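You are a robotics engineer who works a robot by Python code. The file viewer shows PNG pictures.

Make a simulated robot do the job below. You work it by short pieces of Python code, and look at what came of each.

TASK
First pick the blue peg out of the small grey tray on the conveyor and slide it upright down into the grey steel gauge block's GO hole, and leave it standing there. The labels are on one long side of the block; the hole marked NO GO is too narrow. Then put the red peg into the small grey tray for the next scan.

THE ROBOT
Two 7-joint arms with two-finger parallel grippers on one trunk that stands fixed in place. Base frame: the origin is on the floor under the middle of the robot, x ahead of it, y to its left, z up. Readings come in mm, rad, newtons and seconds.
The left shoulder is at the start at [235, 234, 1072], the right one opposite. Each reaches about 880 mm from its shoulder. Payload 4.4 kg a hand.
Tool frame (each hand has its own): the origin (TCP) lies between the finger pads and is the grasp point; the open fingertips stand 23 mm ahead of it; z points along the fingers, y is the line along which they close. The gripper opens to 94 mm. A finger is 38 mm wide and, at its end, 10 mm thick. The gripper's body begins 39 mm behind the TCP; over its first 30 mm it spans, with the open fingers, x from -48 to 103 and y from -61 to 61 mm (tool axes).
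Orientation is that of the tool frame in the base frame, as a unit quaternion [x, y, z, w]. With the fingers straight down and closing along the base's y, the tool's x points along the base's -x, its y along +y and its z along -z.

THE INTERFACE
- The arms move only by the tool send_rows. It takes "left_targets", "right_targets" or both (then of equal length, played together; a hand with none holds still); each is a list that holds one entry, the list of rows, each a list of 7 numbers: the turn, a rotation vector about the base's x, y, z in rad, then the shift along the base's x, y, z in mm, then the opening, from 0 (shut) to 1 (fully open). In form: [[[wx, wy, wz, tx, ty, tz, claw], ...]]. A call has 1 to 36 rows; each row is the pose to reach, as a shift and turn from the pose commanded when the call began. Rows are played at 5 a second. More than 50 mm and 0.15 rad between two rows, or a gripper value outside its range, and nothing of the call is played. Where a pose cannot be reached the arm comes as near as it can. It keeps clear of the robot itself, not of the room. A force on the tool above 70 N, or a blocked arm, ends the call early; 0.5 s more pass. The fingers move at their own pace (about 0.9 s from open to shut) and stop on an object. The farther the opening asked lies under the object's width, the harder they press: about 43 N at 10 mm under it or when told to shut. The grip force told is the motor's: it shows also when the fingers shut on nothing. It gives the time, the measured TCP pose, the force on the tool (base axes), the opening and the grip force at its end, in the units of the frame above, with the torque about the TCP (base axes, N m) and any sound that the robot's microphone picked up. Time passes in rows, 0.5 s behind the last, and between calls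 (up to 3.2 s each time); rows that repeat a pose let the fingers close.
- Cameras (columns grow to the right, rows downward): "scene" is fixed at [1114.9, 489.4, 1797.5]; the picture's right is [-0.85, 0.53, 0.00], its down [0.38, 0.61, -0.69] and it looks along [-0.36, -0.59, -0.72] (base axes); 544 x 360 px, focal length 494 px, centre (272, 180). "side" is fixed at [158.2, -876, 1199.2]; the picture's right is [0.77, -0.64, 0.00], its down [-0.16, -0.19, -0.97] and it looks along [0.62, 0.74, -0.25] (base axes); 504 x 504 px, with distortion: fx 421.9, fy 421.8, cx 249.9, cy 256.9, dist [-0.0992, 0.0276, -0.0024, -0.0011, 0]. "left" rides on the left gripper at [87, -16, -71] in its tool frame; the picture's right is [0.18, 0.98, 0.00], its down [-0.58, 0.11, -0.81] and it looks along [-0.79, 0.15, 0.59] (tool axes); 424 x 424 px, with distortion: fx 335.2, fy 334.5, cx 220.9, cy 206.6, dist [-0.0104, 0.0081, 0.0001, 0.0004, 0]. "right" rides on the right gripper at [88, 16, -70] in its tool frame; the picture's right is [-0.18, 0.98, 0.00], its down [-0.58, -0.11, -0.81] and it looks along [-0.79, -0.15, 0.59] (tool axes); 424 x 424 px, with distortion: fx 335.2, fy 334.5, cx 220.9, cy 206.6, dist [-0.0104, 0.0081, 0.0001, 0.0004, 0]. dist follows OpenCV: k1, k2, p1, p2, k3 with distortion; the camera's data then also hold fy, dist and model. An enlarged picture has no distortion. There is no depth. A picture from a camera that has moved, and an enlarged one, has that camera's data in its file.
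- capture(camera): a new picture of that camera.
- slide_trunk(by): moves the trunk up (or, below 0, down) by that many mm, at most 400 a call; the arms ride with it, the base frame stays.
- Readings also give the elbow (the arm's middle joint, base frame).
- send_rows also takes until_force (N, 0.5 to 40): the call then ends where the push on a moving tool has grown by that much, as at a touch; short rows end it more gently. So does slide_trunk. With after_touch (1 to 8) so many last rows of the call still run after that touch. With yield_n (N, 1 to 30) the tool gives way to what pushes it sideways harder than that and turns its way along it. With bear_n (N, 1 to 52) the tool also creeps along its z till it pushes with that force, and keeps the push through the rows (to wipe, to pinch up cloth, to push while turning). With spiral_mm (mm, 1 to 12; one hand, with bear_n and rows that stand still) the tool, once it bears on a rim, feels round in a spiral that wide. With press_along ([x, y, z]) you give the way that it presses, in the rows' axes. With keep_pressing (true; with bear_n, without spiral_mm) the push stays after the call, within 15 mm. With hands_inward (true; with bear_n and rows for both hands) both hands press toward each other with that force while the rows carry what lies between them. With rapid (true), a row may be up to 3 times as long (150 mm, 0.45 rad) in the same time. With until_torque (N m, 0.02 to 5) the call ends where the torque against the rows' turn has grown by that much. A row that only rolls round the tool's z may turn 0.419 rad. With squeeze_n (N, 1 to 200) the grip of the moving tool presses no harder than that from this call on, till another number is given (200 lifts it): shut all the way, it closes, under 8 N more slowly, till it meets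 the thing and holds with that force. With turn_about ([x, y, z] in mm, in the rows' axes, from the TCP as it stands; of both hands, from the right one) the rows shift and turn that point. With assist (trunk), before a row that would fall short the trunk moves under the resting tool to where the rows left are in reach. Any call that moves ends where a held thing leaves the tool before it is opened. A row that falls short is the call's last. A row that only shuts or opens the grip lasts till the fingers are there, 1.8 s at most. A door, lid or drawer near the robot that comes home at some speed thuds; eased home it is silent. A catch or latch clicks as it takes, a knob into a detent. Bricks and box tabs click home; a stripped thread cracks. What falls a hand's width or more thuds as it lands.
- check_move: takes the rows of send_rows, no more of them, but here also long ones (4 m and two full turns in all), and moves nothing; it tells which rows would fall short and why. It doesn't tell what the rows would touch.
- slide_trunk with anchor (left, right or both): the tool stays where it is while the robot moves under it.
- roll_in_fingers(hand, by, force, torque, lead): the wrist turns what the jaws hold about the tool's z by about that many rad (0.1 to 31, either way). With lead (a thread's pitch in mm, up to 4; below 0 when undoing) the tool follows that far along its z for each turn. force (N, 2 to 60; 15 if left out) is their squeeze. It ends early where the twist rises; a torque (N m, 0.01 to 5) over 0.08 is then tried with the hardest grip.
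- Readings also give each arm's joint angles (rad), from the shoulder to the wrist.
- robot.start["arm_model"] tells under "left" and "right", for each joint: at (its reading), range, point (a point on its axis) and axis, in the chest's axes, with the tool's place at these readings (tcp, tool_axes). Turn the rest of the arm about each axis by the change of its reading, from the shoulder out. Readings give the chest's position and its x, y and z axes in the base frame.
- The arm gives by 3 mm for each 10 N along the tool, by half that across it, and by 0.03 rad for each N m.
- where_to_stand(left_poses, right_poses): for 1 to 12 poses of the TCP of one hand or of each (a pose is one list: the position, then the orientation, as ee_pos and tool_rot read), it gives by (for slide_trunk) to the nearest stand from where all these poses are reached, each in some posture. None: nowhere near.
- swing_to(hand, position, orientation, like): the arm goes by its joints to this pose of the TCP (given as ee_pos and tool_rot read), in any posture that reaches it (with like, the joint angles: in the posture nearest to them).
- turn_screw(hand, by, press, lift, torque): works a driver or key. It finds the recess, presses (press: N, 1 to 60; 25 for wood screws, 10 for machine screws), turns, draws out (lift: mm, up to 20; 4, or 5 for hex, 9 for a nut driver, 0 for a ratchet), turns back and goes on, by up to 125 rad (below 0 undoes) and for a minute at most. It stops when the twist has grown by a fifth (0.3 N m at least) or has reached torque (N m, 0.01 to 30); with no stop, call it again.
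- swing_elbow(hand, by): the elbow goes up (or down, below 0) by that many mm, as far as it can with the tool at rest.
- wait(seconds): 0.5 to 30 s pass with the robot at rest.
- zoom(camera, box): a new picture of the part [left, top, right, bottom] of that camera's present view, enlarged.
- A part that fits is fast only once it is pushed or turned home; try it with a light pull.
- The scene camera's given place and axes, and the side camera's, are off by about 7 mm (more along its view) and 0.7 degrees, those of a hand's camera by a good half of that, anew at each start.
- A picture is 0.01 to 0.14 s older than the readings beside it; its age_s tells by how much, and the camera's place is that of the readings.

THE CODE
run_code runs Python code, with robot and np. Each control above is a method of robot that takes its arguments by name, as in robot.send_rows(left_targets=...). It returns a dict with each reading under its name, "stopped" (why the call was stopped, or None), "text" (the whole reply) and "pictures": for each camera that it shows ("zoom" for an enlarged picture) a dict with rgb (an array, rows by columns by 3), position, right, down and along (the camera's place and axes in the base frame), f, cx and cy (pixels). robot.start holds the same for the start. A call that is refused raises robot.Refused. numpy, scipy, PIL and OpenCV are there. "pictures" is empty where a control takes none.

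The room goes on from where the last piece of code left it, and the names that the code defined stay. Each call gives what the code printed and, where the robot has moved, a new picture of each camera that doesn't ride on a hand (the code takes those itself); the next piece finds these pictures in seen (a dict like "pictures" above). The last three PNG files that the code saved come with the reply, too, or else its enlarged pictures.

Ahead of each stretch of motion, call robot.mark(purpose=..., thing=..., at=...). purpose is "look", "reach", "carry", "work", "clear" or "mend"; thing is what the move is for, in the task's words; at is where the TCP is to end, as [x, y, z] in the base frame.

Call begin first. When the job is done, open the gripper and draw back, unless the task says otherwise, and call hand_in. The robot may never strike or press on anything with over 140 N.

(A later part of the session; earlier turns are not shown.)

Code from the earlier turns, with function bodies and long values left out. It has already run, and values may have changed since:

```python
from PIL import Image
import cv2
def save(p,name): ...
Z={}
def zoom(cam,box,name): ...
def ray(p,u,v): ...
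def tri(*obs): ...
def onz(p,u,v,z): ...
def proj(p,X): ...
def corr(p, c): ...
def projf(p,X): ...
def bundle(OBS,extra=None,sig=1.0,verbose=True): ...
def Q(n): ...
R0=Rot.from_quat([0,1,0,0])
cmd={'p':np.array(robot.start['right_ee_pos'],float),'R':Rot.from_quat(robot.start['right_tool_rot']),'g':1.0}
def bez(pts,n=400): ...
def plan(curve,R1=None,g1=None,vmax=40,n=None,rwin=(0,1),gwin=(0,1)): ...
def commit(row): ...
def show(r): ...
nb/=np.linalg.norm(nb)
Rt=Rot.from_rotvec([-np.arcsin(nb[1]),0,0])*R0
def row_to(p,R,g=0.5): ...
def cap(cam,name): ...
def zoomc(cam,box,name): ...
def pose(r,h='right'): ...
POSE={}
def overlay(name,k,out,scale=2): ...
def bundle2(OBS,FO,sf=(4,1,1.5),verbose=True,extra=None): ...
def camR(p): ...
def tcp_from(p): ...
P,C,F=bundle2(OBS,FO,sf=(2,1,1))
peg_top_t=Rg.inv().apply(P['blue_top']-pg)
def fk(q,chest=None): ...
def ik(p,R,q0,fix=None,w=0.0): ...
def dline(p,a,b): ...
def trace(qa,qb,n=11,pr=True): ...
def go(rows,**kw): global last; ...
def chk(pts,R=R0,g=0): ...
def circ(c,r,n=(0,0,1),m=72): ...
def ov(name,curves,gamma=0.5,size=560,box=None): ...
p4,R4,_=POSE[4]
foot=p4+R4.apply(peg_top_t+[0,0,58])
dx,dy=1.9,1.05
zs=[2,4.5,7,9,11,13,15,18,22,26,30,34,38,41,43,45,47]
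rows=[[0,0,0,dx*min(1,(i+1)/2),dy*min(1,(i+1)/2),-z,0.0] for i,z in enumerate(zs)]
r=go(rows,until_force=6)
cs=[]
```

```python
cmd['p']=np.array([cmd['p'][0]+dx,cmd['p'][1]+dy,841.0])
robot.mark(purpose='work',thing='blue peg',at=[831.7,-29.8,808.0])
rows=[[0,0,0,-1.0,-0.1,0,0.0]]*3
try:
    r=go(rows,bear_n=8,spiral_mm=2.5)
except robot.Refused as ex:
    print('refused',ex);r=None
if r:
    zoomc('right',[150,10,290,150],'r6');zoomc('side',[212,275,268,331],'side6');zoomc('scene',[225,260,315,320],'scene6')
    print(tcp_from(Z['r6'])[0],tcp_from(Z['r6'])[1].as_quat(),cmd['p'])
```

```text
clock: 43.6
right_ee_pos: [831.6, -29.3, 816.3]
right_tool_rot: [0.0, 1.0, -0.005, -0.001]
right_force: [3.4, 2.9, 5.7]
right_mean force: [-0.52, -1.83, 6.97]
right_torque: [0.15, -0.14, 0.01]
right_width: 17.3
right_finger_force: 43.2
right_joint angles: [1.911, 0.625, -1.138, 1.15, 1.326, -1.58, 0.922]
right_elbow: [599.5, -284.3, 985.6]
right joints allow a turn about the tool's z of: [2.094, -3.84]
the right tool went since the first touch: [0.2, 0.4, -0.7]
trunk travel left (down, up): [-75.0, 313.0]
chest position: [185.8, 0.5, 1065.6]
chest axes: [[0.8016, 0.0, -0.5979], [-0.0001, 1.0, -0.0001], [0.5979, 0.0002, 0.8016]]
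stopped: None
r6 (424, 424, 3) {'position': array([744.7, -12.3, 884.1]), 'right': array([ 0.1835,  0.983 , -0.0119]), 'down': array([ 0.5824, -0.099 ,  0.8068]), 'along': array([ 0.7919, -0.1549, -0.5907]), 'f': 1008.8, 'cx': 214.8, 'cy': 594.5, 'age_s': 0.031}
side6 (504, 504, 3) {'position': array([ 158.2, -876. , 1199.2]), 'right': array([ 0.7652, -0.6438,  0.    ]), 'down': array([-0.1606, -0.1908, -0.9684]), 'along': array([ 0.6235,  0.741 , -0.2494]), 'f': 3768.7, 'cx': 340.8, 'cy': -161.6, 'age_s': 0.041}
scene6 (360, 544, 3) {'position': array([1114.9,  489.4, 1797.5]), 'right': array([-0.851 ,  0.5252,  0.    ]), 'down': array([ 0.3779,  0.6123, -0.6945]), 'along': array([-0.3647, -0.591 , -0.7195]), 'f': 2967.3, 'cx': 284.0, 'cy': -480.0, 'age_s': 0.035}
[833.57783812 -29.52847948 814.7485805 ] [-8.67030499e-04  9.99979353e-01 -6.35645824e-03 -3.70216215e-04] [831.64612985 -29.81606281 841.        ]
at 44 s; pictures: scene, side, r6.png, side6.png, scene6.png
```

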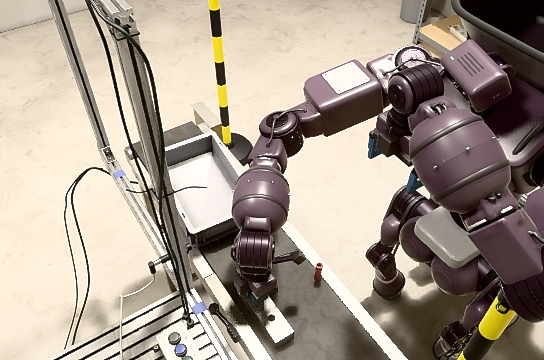

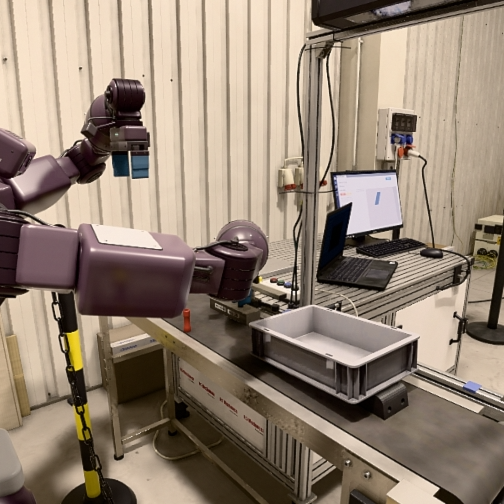

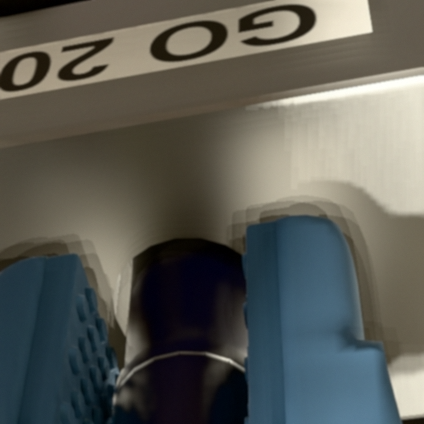

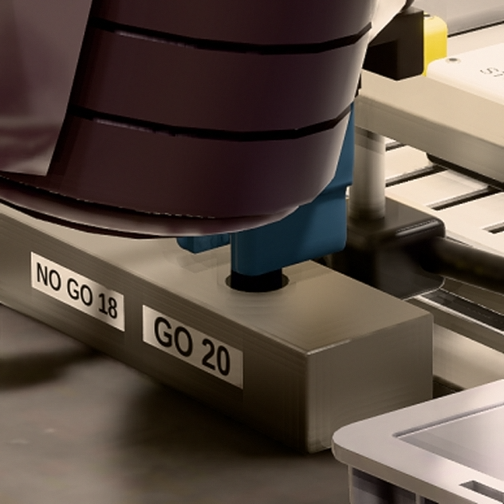

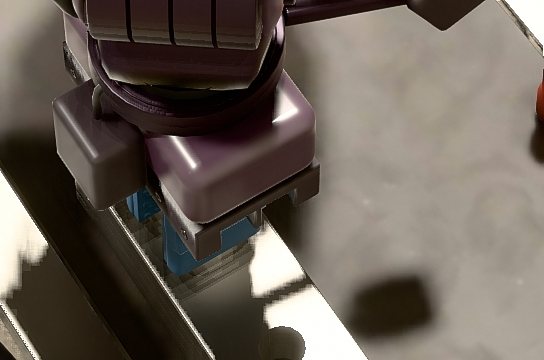

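```python
cmd['p']=np.array([832.0,-29.8,815.0]);cmd['g']=0.0
robot.mark(purpose='clear',thing='blue peg',at=[832,-30,860])
red_pre=P['red_top']+np.array([3.6,1.0,48])
rows=[[0,0,0,0,0,0,0.45]]
cmd['g']=0.45
cv_=bez([cmd['p'],cmd['p']+[0,0,95],[750,-22,885],red_pre+[0,0,45],red_pre])
path=plan(cv_,R0,0.5,vmax=40)
for r_ in path:print((cmd['p']+r_[3:6]).round(0),end=' ')
rows+=path
print(robot.check_move(right_targets=[rows])['text'])
r=go(rows[:1])
if r and r['right_width']>35:
    robot.mark(purpose='reach',thing='red peg',at=[float(v) for v in P['red_top']+[3.6,1,-2]])
    r=go(path)
    zoomc('right',[155,0,295,140],'r7');zoomc('side',[165,265,275,375],'side7');zoomc('scene',[225,240,345,320],'scene7')
    print(tcp_from(Z['r7'])[0],tcp_from(Z['r7'])[1].as_quat(),cmd['p'])
```

```text
[832. -30. 823.] [828. -29. 843.] [813. -28. 868.] [782. -25. 884.] [745. -21. 888.] [710. -18. 885.] [682. -15. 876.] [669. -13. 861.] [668. -13. 853.] every row is in reach
clock: 44.8
right_ee_pos: [831.8, -29.5, 816.5]
right_tool_rot: [0.0, 1.0, -0.004, 0.0]
right_force: [0.4, -0.3, -0.3]
right_mean force: [0.39, 0.24, -0.21]
right_torque: [-0.03, -0.01, 0.02]
right_width: 41.9
right_finger_force: 0.1
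right_joint angles: [1.911, 0.627, -1.136, 1.154, 1.325, -1.578, 0.923]
right_elbow: [599.5, -284.3, 985.6]
right joints allow a turn about the tool's z of: [2.094, -3.84]
trunk travel left (down, up): [-75.0, 313.0]
chest position: [186.1, 0.4, 1065.6]
chest axes: [[0.8015, 0.0, -0.598], [0.0, 1.0, 0.0], [0.598, 0.0, 0.8015]]
stopped: None
clock: 47.3
right_ee_pos: [668.1, -14.9, 848.1]
right_tool_rot: [-0.011, 1.0, -0.009, -0.006]
right_force: [0.3, -0.2, 0.6]
right_torque: [-0.02, 0.01, 0.0]
right_width: 46.8
right_finger_force: 0.1
right_joint angles: [1.838, 0.777, -1.108, 1.817, 1.372, -1.7, 1.388]
right_elbow: [584.2, -346.0, 979.0]
right joints allow a turn about the tool's z of: [1.571, -4.363]
trunk travel left (down, up): [-75.0, 313.0]
chest position: [186.2, 0.4, 1065.6]
chest axes: [[0.8015, 0.0, -0.598], [0.0, 1.0, 0.0], [0.598, 0.0, 0.8015]]
stopped: None
r7 (424, 424, 3) {'position': array([580. ,   1.1, 919.4]), 'right': array([ 0.1607,  0.9867, -0.0201]), 'down': array([ 0.5932, -0.0802,  0.801 ]), 'along': array([ 0.7888, -0.1407, -0.5982]), 'f': 1008.2, 'cx': 199.7, 'cy': 624.7, 'age_s': 0.028}
side7 (504, 504, 3) {'position': array([ 158.2, -876. , 1199.2]), 'right': array([ 0.7652, -0.6438,  0.    ]), 'down': array([-0.1606, -0.1908, -0.9684]), 'along': array([ 0.6235,  0.741 , -0.2494]), 'f': 1905.0, 'cx': 388.6, 'cy': -36.8, 'age_s': 0.039}
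scene7 (360, 544, 3) {'position': array([1114.9,  489.4, 1797.5]), 'right': array([-0.851 ,  0.5252,  0.    ]), 'down': array([ 0.3779,  0.6123, -0.6945]), 'along': array([-0.3647, -0.591 , -0.7195]), 'f': 2225.5, 'cx': 213.5, 'cy': -270.0, 'age_s': 0.033}
[668.4998909  -14.54949898 849.19620742] [-0.0123702   0.99986089 -0.00962099 -0.00571029] [667.75275337 -13.32048973 853.25741057]
at 47 s; pictures: scene, side, r7.png, side7.png, scene7.png
```

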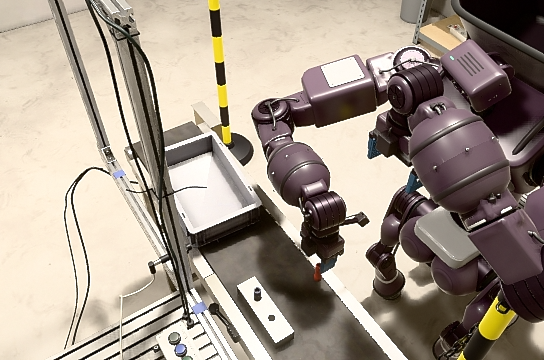

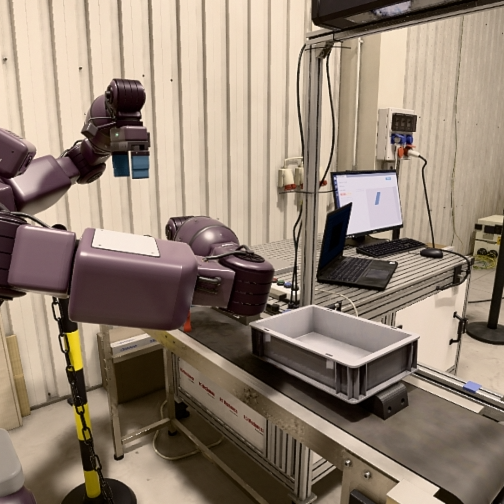

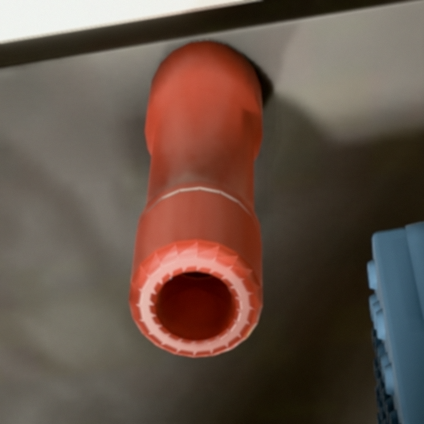

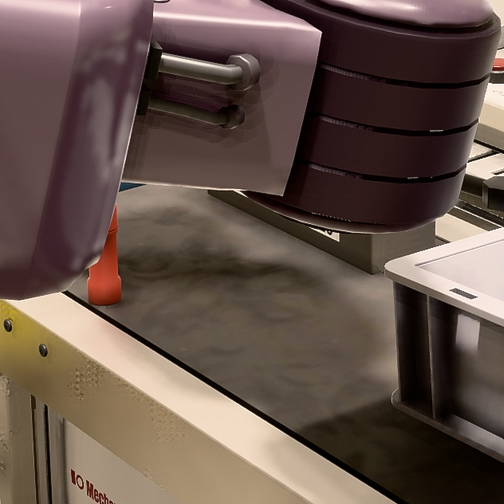

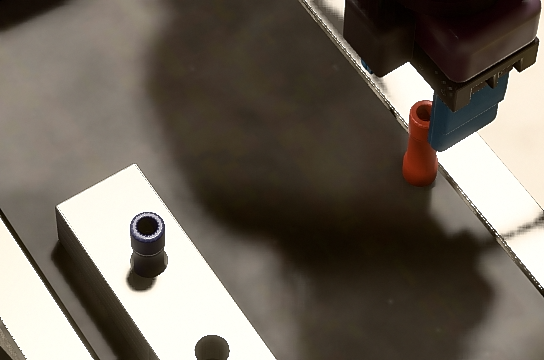

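```python
p7,R7=tcp_from(Z['r7'])
rt=onz(Q('r7'),195.5,306,P['red_top'][2]);print('red top',rt,P['red_top'])
cmd['p']=p7.copy();cmd['R']=R7
gp=np.array([(rt[0]+P['red_top'][0])/2+3.4,rt[1],P['red_top'][2]-1.0]);print(gp)
if np.linalg.norm(rt-P['red_top'])<5:
    robot.mark(purpose='reach',thing='red peg',at=[float(v) for v in gp])
    rows=plan(bez([cmd['p'],gp+[0,0,25],gp]),R0,0.42,n=5,rwin=(0,0.7))
    rows+= [rows[-1][:6]+[0.42],rows[-1][:6]+[0.0]]
    r=go(rows)
    zoomc('right',[110,60,330,280],'r8');zoomc('scene',[288,245,348,292],'scene8')
    print(tcp_from(Z['r8'])[0],tcp_from(Z['r8'])[1].as_quat())
```

```text
red top [666.7 -13.9 805.3] [664.15275337 -14.32048973 805.25741057]
[668.82637668 -13.9        804.25741057]
clock: 49.5
right_ee_pos: [667.9, -11.1, 804.9]
right_tool_rot: [0.001, 1.0, -0.001, -0.001]
right_force: [0.2, 0.0, 1.1]
right_mean force: [-0.06, 0.21, 0.37]
right_torque: [0.02, -0.03, -0.03]
right_width: 17.1
right_finger_force: 42.8
right_joint angles: [1.772, 0.757, -1.138, 1.798, 1.292, -1.635, 1.396]
right_elbow: [578.2, -344.9, 956.0]
right joints allow a turn about the tool's z of: [1.745, -4.363]
trunk travel left (down, up): [-75.0, 313.0]
chest position: [185.9, 0.4, 1065.7]
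chest axes: [[0.8018, 0.0, -0.5976], [0.0, 1.0, 0.0], [0.5976, 0.0, 0.8018]]
stopped: None
r8 (424, 424, 3) {'position': array([579.1,   4.7, 873.3]), 'right': array([ 0.1883,  0.9822, -0.0017]), 'down': array([ 0.5839, -0.1105,  0.8043]), 'along': array([ 0.7897, -0.1524, -0.5942]), 'f': 643.1, 'cx': 213.7, 'cy': 282.5, 'age_s': 0.029}
scene8 (360, 544, 3) {'position': array([1114.9,  489.4, 1797.5]), 'right': array([-0.851 ,  0.5252,  0.    ]), 'down': array([ 0.3779,  0.6123, -0.6945]), 'along': array([-0.3647, -0.591 , -0.7195]), 'f': 3788.0, 'cx': -80.3, 'cy': -497.9, 'age_s': 0.033}
[667.72714727 -12.21246446 803.55111247] [ 1.56706362e-03  9.99997054e-01 -9.64222524e-04 -1.58344148e-03]
at 50 s; pictures: scene, side, r8.png, scene8.png
```

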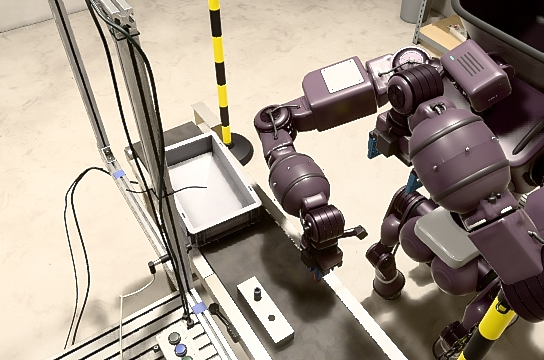

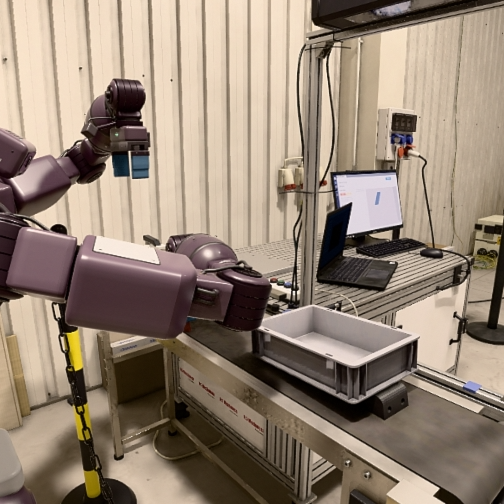

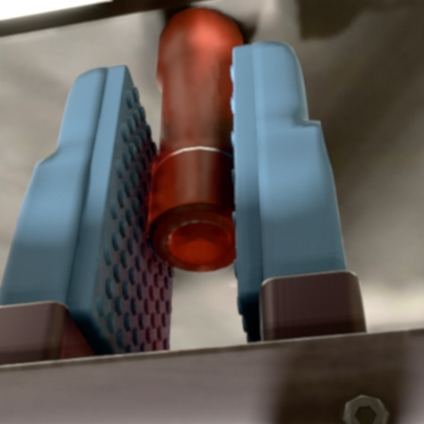

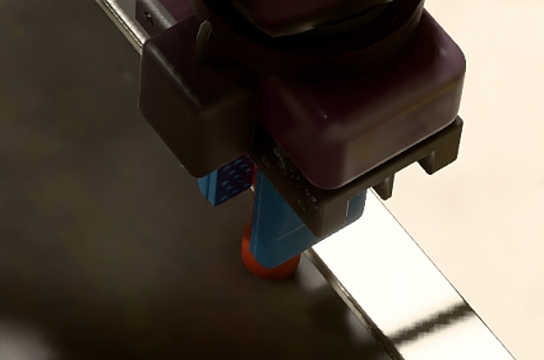

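```python
place=np.array([775.5,-363.5,836.4])
pre=place+9*nb
cv_=bez([cmd['p'],cmd['p']+[0,0,150],[715,-170,990],[770,-330,985],pre+130*nb,pre])
rows=plan(cv_,Rt,None,vmax=45,rwin=(0.25,0.8))
for r_ in rows:print((cmd['p']+r_[3:6]).round(0),end=' ')
ok=all((p[2]-60>865) for p in cv_ if -275<p[1]<-190);print(ok)
if ok:
    robot.mark(purpose='carry',thing='red peg',at=[float(v) for v in place])
    r=go(rows)
    if r and r['stopped'] is None and abs(r['right_width']-17.1)<1:
        rows=[[0,0,0,*map(float,-d*nb),0.0] for d in (3,5.5,7.5,9,10.5,12,13.5,15)]
        r=go(rows,until_force=2.5)
        zoomc('right',[110,30,330,250],'r9');zoomc('side',[285,300,355,370],'side9');zoomc('scene',[170,150,250,210],'scene9')
        print(tcp_from(Z['r9'])[0],tcp_from(Z['r9'])[1].as_quat())
```

```text
[669. -14. 809.] [669. -15. 822.] [670. -19. 843.] [673. -28. 869.] [679. -46. 896.] [687. -73. 921.] [ 697. -106.  941.] [ 709. -145.  956.] [ 722. -186.  966.] [ 736. -227.  970.] [ 749. -268.  969.] [ 761. -306.  960.] [ 770. -335.  940.] [ 774. -351.  911.] [ 775. -358.  884.] [ 775. -361.  863.] [ 775. -362.  850.] [ 776. -363.  845.] True
clock: 53.5
right_ee_pos: [776.0, -363.7, 847.2]
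right_tool_rot: [-0.001, 0.999, -0.043, 0.001]
right_force: [-0.4, -0.7, -0.6]
right_torque: [-0.02, -0.01, 0.0]
right_width: 17.0
right_finger_force: 42.7
right_joint angles: [1.672, 1.344, -1.045, 1.562, 1.445, -1.543, 0.621]
right_elbow: [475.5, -523.0, 1035.5]
right joints allow a turn about the tool's z of: [2.269, -3.491]
trunk travel left (down, up): [-75.0, 313.0]
chest position: [185.9, 0.4, 1065.9]
chest axes: [[0.8022, 0.0, -0.5971], [0.0, 1.0, 0.0], [0.5971, 0.0, 0.8022]]
stopped: None
clock: 55.1
right_ee_pos: [775.5, -363.9, 836.9]
right_tool_rot: [-0.001, 0.999, -0.043, 0.001]
right_force: [0.3, 0.2, 0.2]
right_torque: [-0.02, 0.03, -0.02]
right_width: 17.0
right_finger_force: 42.7
right_joint angles: [1.656, 1.337, -1.047, 1.555, 1.436, -1.527, 0.618]
right_elbow: [476.0, -522.0, 1029.1]
right joints allow a turn about the tool's z of: [2.269, -3.491]
trunk travel left (down, up): [-75.0, 313.0]
chest position: [185.8, 0.4, 1065.9]
chest axes: [[0.8021, 0.0, -0.5972], [0.0, 1.0, 0.0], [0.5972, 0.0, 0.8021]]
stopped in row 6 (right hand): the force on the tool changed by as much as was asked; the commanded pose now lies on the row's line, as far along as the tool got
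stopped: stopped in row 6 (right hand): the force on the tool changed by as much as was asked; the commanded pose now lies on the row's line, as far along as the tool got
r9 (424, 424, 3) {'position': array([ 686.3, -341.5,  903.4]), 'right': array([ 0.1833,  0.9794, -0.0859]), 'down': array([ 0.5809, -0.0373,  0.8131]), 'along': array([ 0.7931, -0.1989, -0.5757]), 'f': 642.8, 'cx': 213.7, 'cy': 340.5, 'age_s': 0.017}
side9 (504, 504, 3) {'position': array([ 158.2, -876. , 1199.2]), 'right': array([ 0.7652, -0.6438,  0.    ]), 'down': array([-0.1606, -0.1908, -0.9684]), 'along': array([ 0.6235,  0.741 , -0.2494]), 'f': 2961.7, 'cx': -246.3, 'cy': -303.6, 'age_s': 0.027}
scene9 (360, 544, 3) {'position': array([1114.9,  489.4, 1797.5]), 'right': array([-0.851 ,  0.5252,  0.    ]), 'down': array([ 0.3779,  0.6123, -0.6945]), 'along': array([-0.3647, -0.591 , -0.7195]), 'f': 2967.3, 'cx': 644.0, 'cy': 180.0, 'age_s': 0.021}
[ 775.3179559  -363.89596693  835.72478894] [-1.01302152e-03  9.99019677e-01 -4.42530516e-02  5.71807517e-04]
at 55 s; pictures: scene, side, r9.png, side9.png, scene9.png
```

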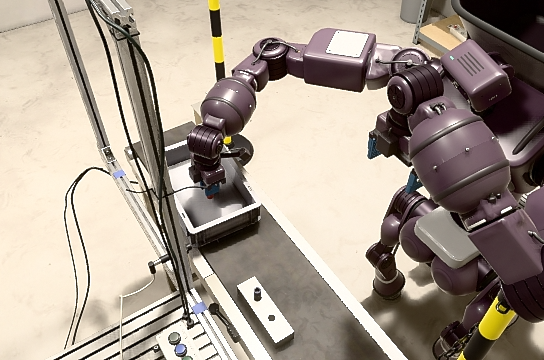

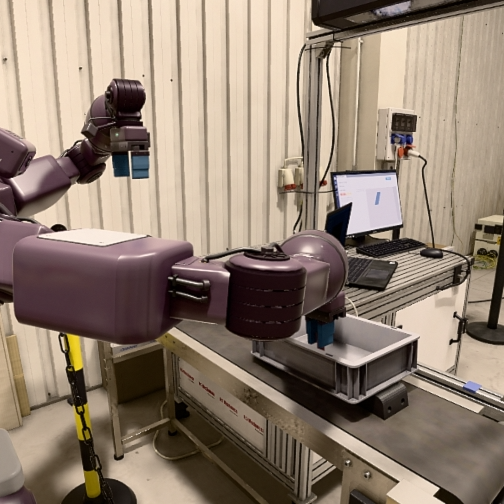

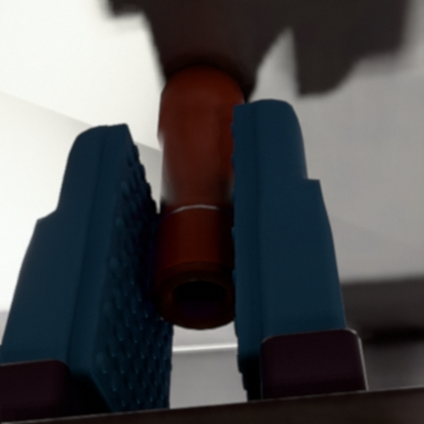

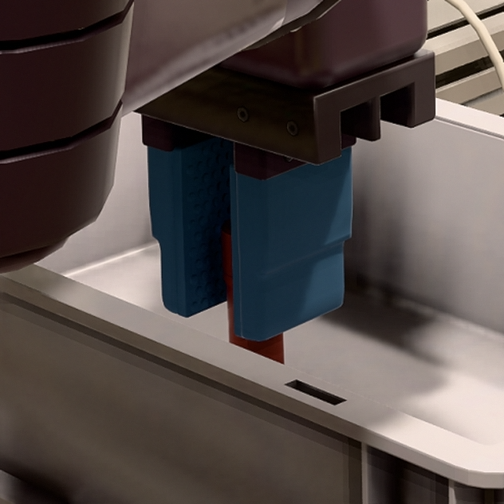

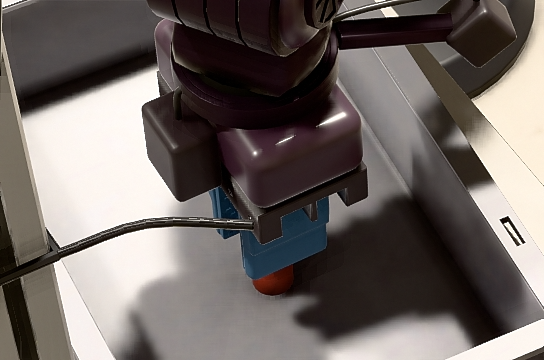

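```python
cmd['p']=np.array([775.5,-363.7,836.3])
end=np.array([690,-345,1030.])
robot.mark(purpose='clear',thing='red peg',at=[float(v) for v in end])
rows=[[0,0,0,0,0,0,0.25],[0,0,0,0,0,0,0.5]]
cmd['g']=0.5
rows+=plan(bez([cmd['p'],cmd['p']+90*nb,cmd['p']+160*nb,end]),R0,1.0,vmax=40,rwin=(0.4,1),gwin=(0.3,0.9))
r=go(rows)
zoomc('side',[290,310,350,370],'sideA');zoomc('scene',[150,120,330,360],'sceneA');zoomc('left',[90,35,220,165],'lA')
```

```text
clock: 59.0
right_ee_pos: [687.7, -345.6, 1030.4]
right_tool_rot: [0.001, 1.0, 0.0, 0.0]
right_force: [0.0, -1.0, 0.4]
right_torque: [-0.01, -0.06, -0.02]
right_width: 94.0
right_finger_force: 0.0
right_joint angles: [1.824, 1.576, -0.85, 1.848, 1.758, -1.792, 0.77]
right_elbow: [424.4, -558.2, 1111.7]
right joints allow a turn about the tool's z of: [2.269, -3.665]
trunk travel left (down, up): [-75.0, 313.0]
chest position: [186.2, 0.4, 1065.3]
chest axes: [[0.8009, -0.0001, -0.5988], [0.0001, 1.0, 0.0], [0.5988, 0.0, 0.8009]]
stopped: None
sideA (504, 504, 3) {'position': array([ 158.2, -876. , 1199.2]), 'right': array([ 0.7652, -0.6438,  0.    ]), 'down': array([-0.1606, -0.1908, -0.9684]), 'along': array([ 0.6235,  0.741 , -0.2494]), 'f': 3448.4, 'cx': -328.1, 'cy': -435.6, 'age_s': 0.045}
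sceneA (360, 544, 3) {'position': array([1114.9,  489.4, 1797.5]), 'right': array([-0.851 ,  0.5252,  0.    ]), 'down': array([ 0.3779,  0.6123, -0.6945]), 'along': array([-0.3647, -0.591 , -0.7195]), 'f': 741.8, 'cx': 320.0, 'cy': 90.0, 'age_s': 0.039}
lA (424, 424, 3) {'position': array([ 489.4,   45.5, 1234.9]), 'right': array([-0.184 ,  0.9829, -0.0012]), 'down': array([0.5807, 0.1096, 0.8067]), 'along': array([ 0.7931,  0.1477, -0.591 ]), 'f': 1085.6, 'cx': 426.2, 'cy': 558.8, 'age_s': 0.037}
at 59 s; pictures: scene, side, sideA.png, sceneA.png, lA.png
```

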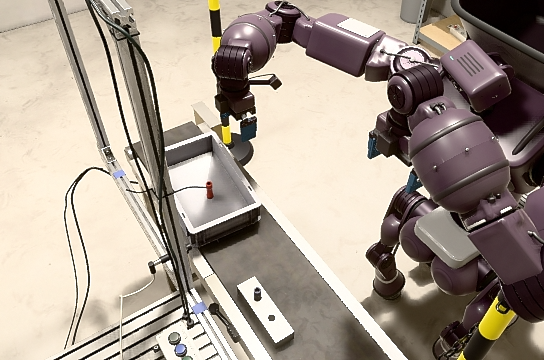

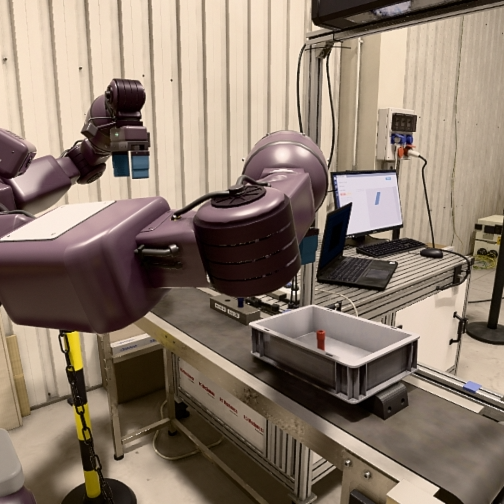

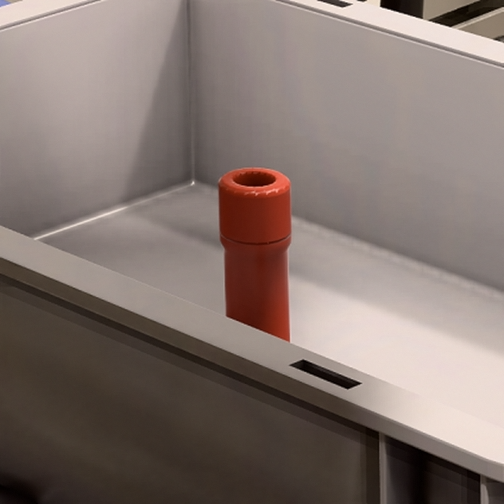

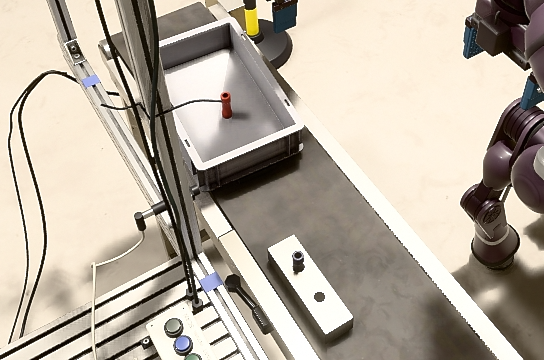

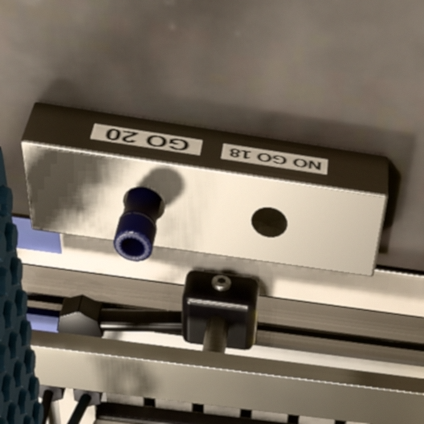

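```python
t,e=tri((Q('lA'),132.5,246.5),(Q('scene7'),148,226));print('blue top',t,e,'above block',t[2]-P['GO'][2],'off centre',(t-P['GO'])[:2])
print('hole floor depth from the hover picture:')
q=Q('r4z');hole=onz(q,213,181,P['GO'][2]);o,d=ray(q,213,139)
for D in (22,24,26,28,30,33):
    X=o+d*(P['GO'][2]-D-o[2])/d[2];print(D,round(float(np.linalg.norm((X-hole)[:2])),1),end='; ')
```

```text
blue top [826.5 -30.9 815.1] [0.8, 0.8] above block 34.23732121218018 off centre [ 0.26962546 -0.13393719]
hole floor depth from the hover picture:
22 8.5; 24 9.6; 26 10.7; 28 11.8; 30 12.9; 33 14.5;
at 59 s; pictures: none, as the robot has not moved
```

Request:
hand_in()

```text
Handed in.
```

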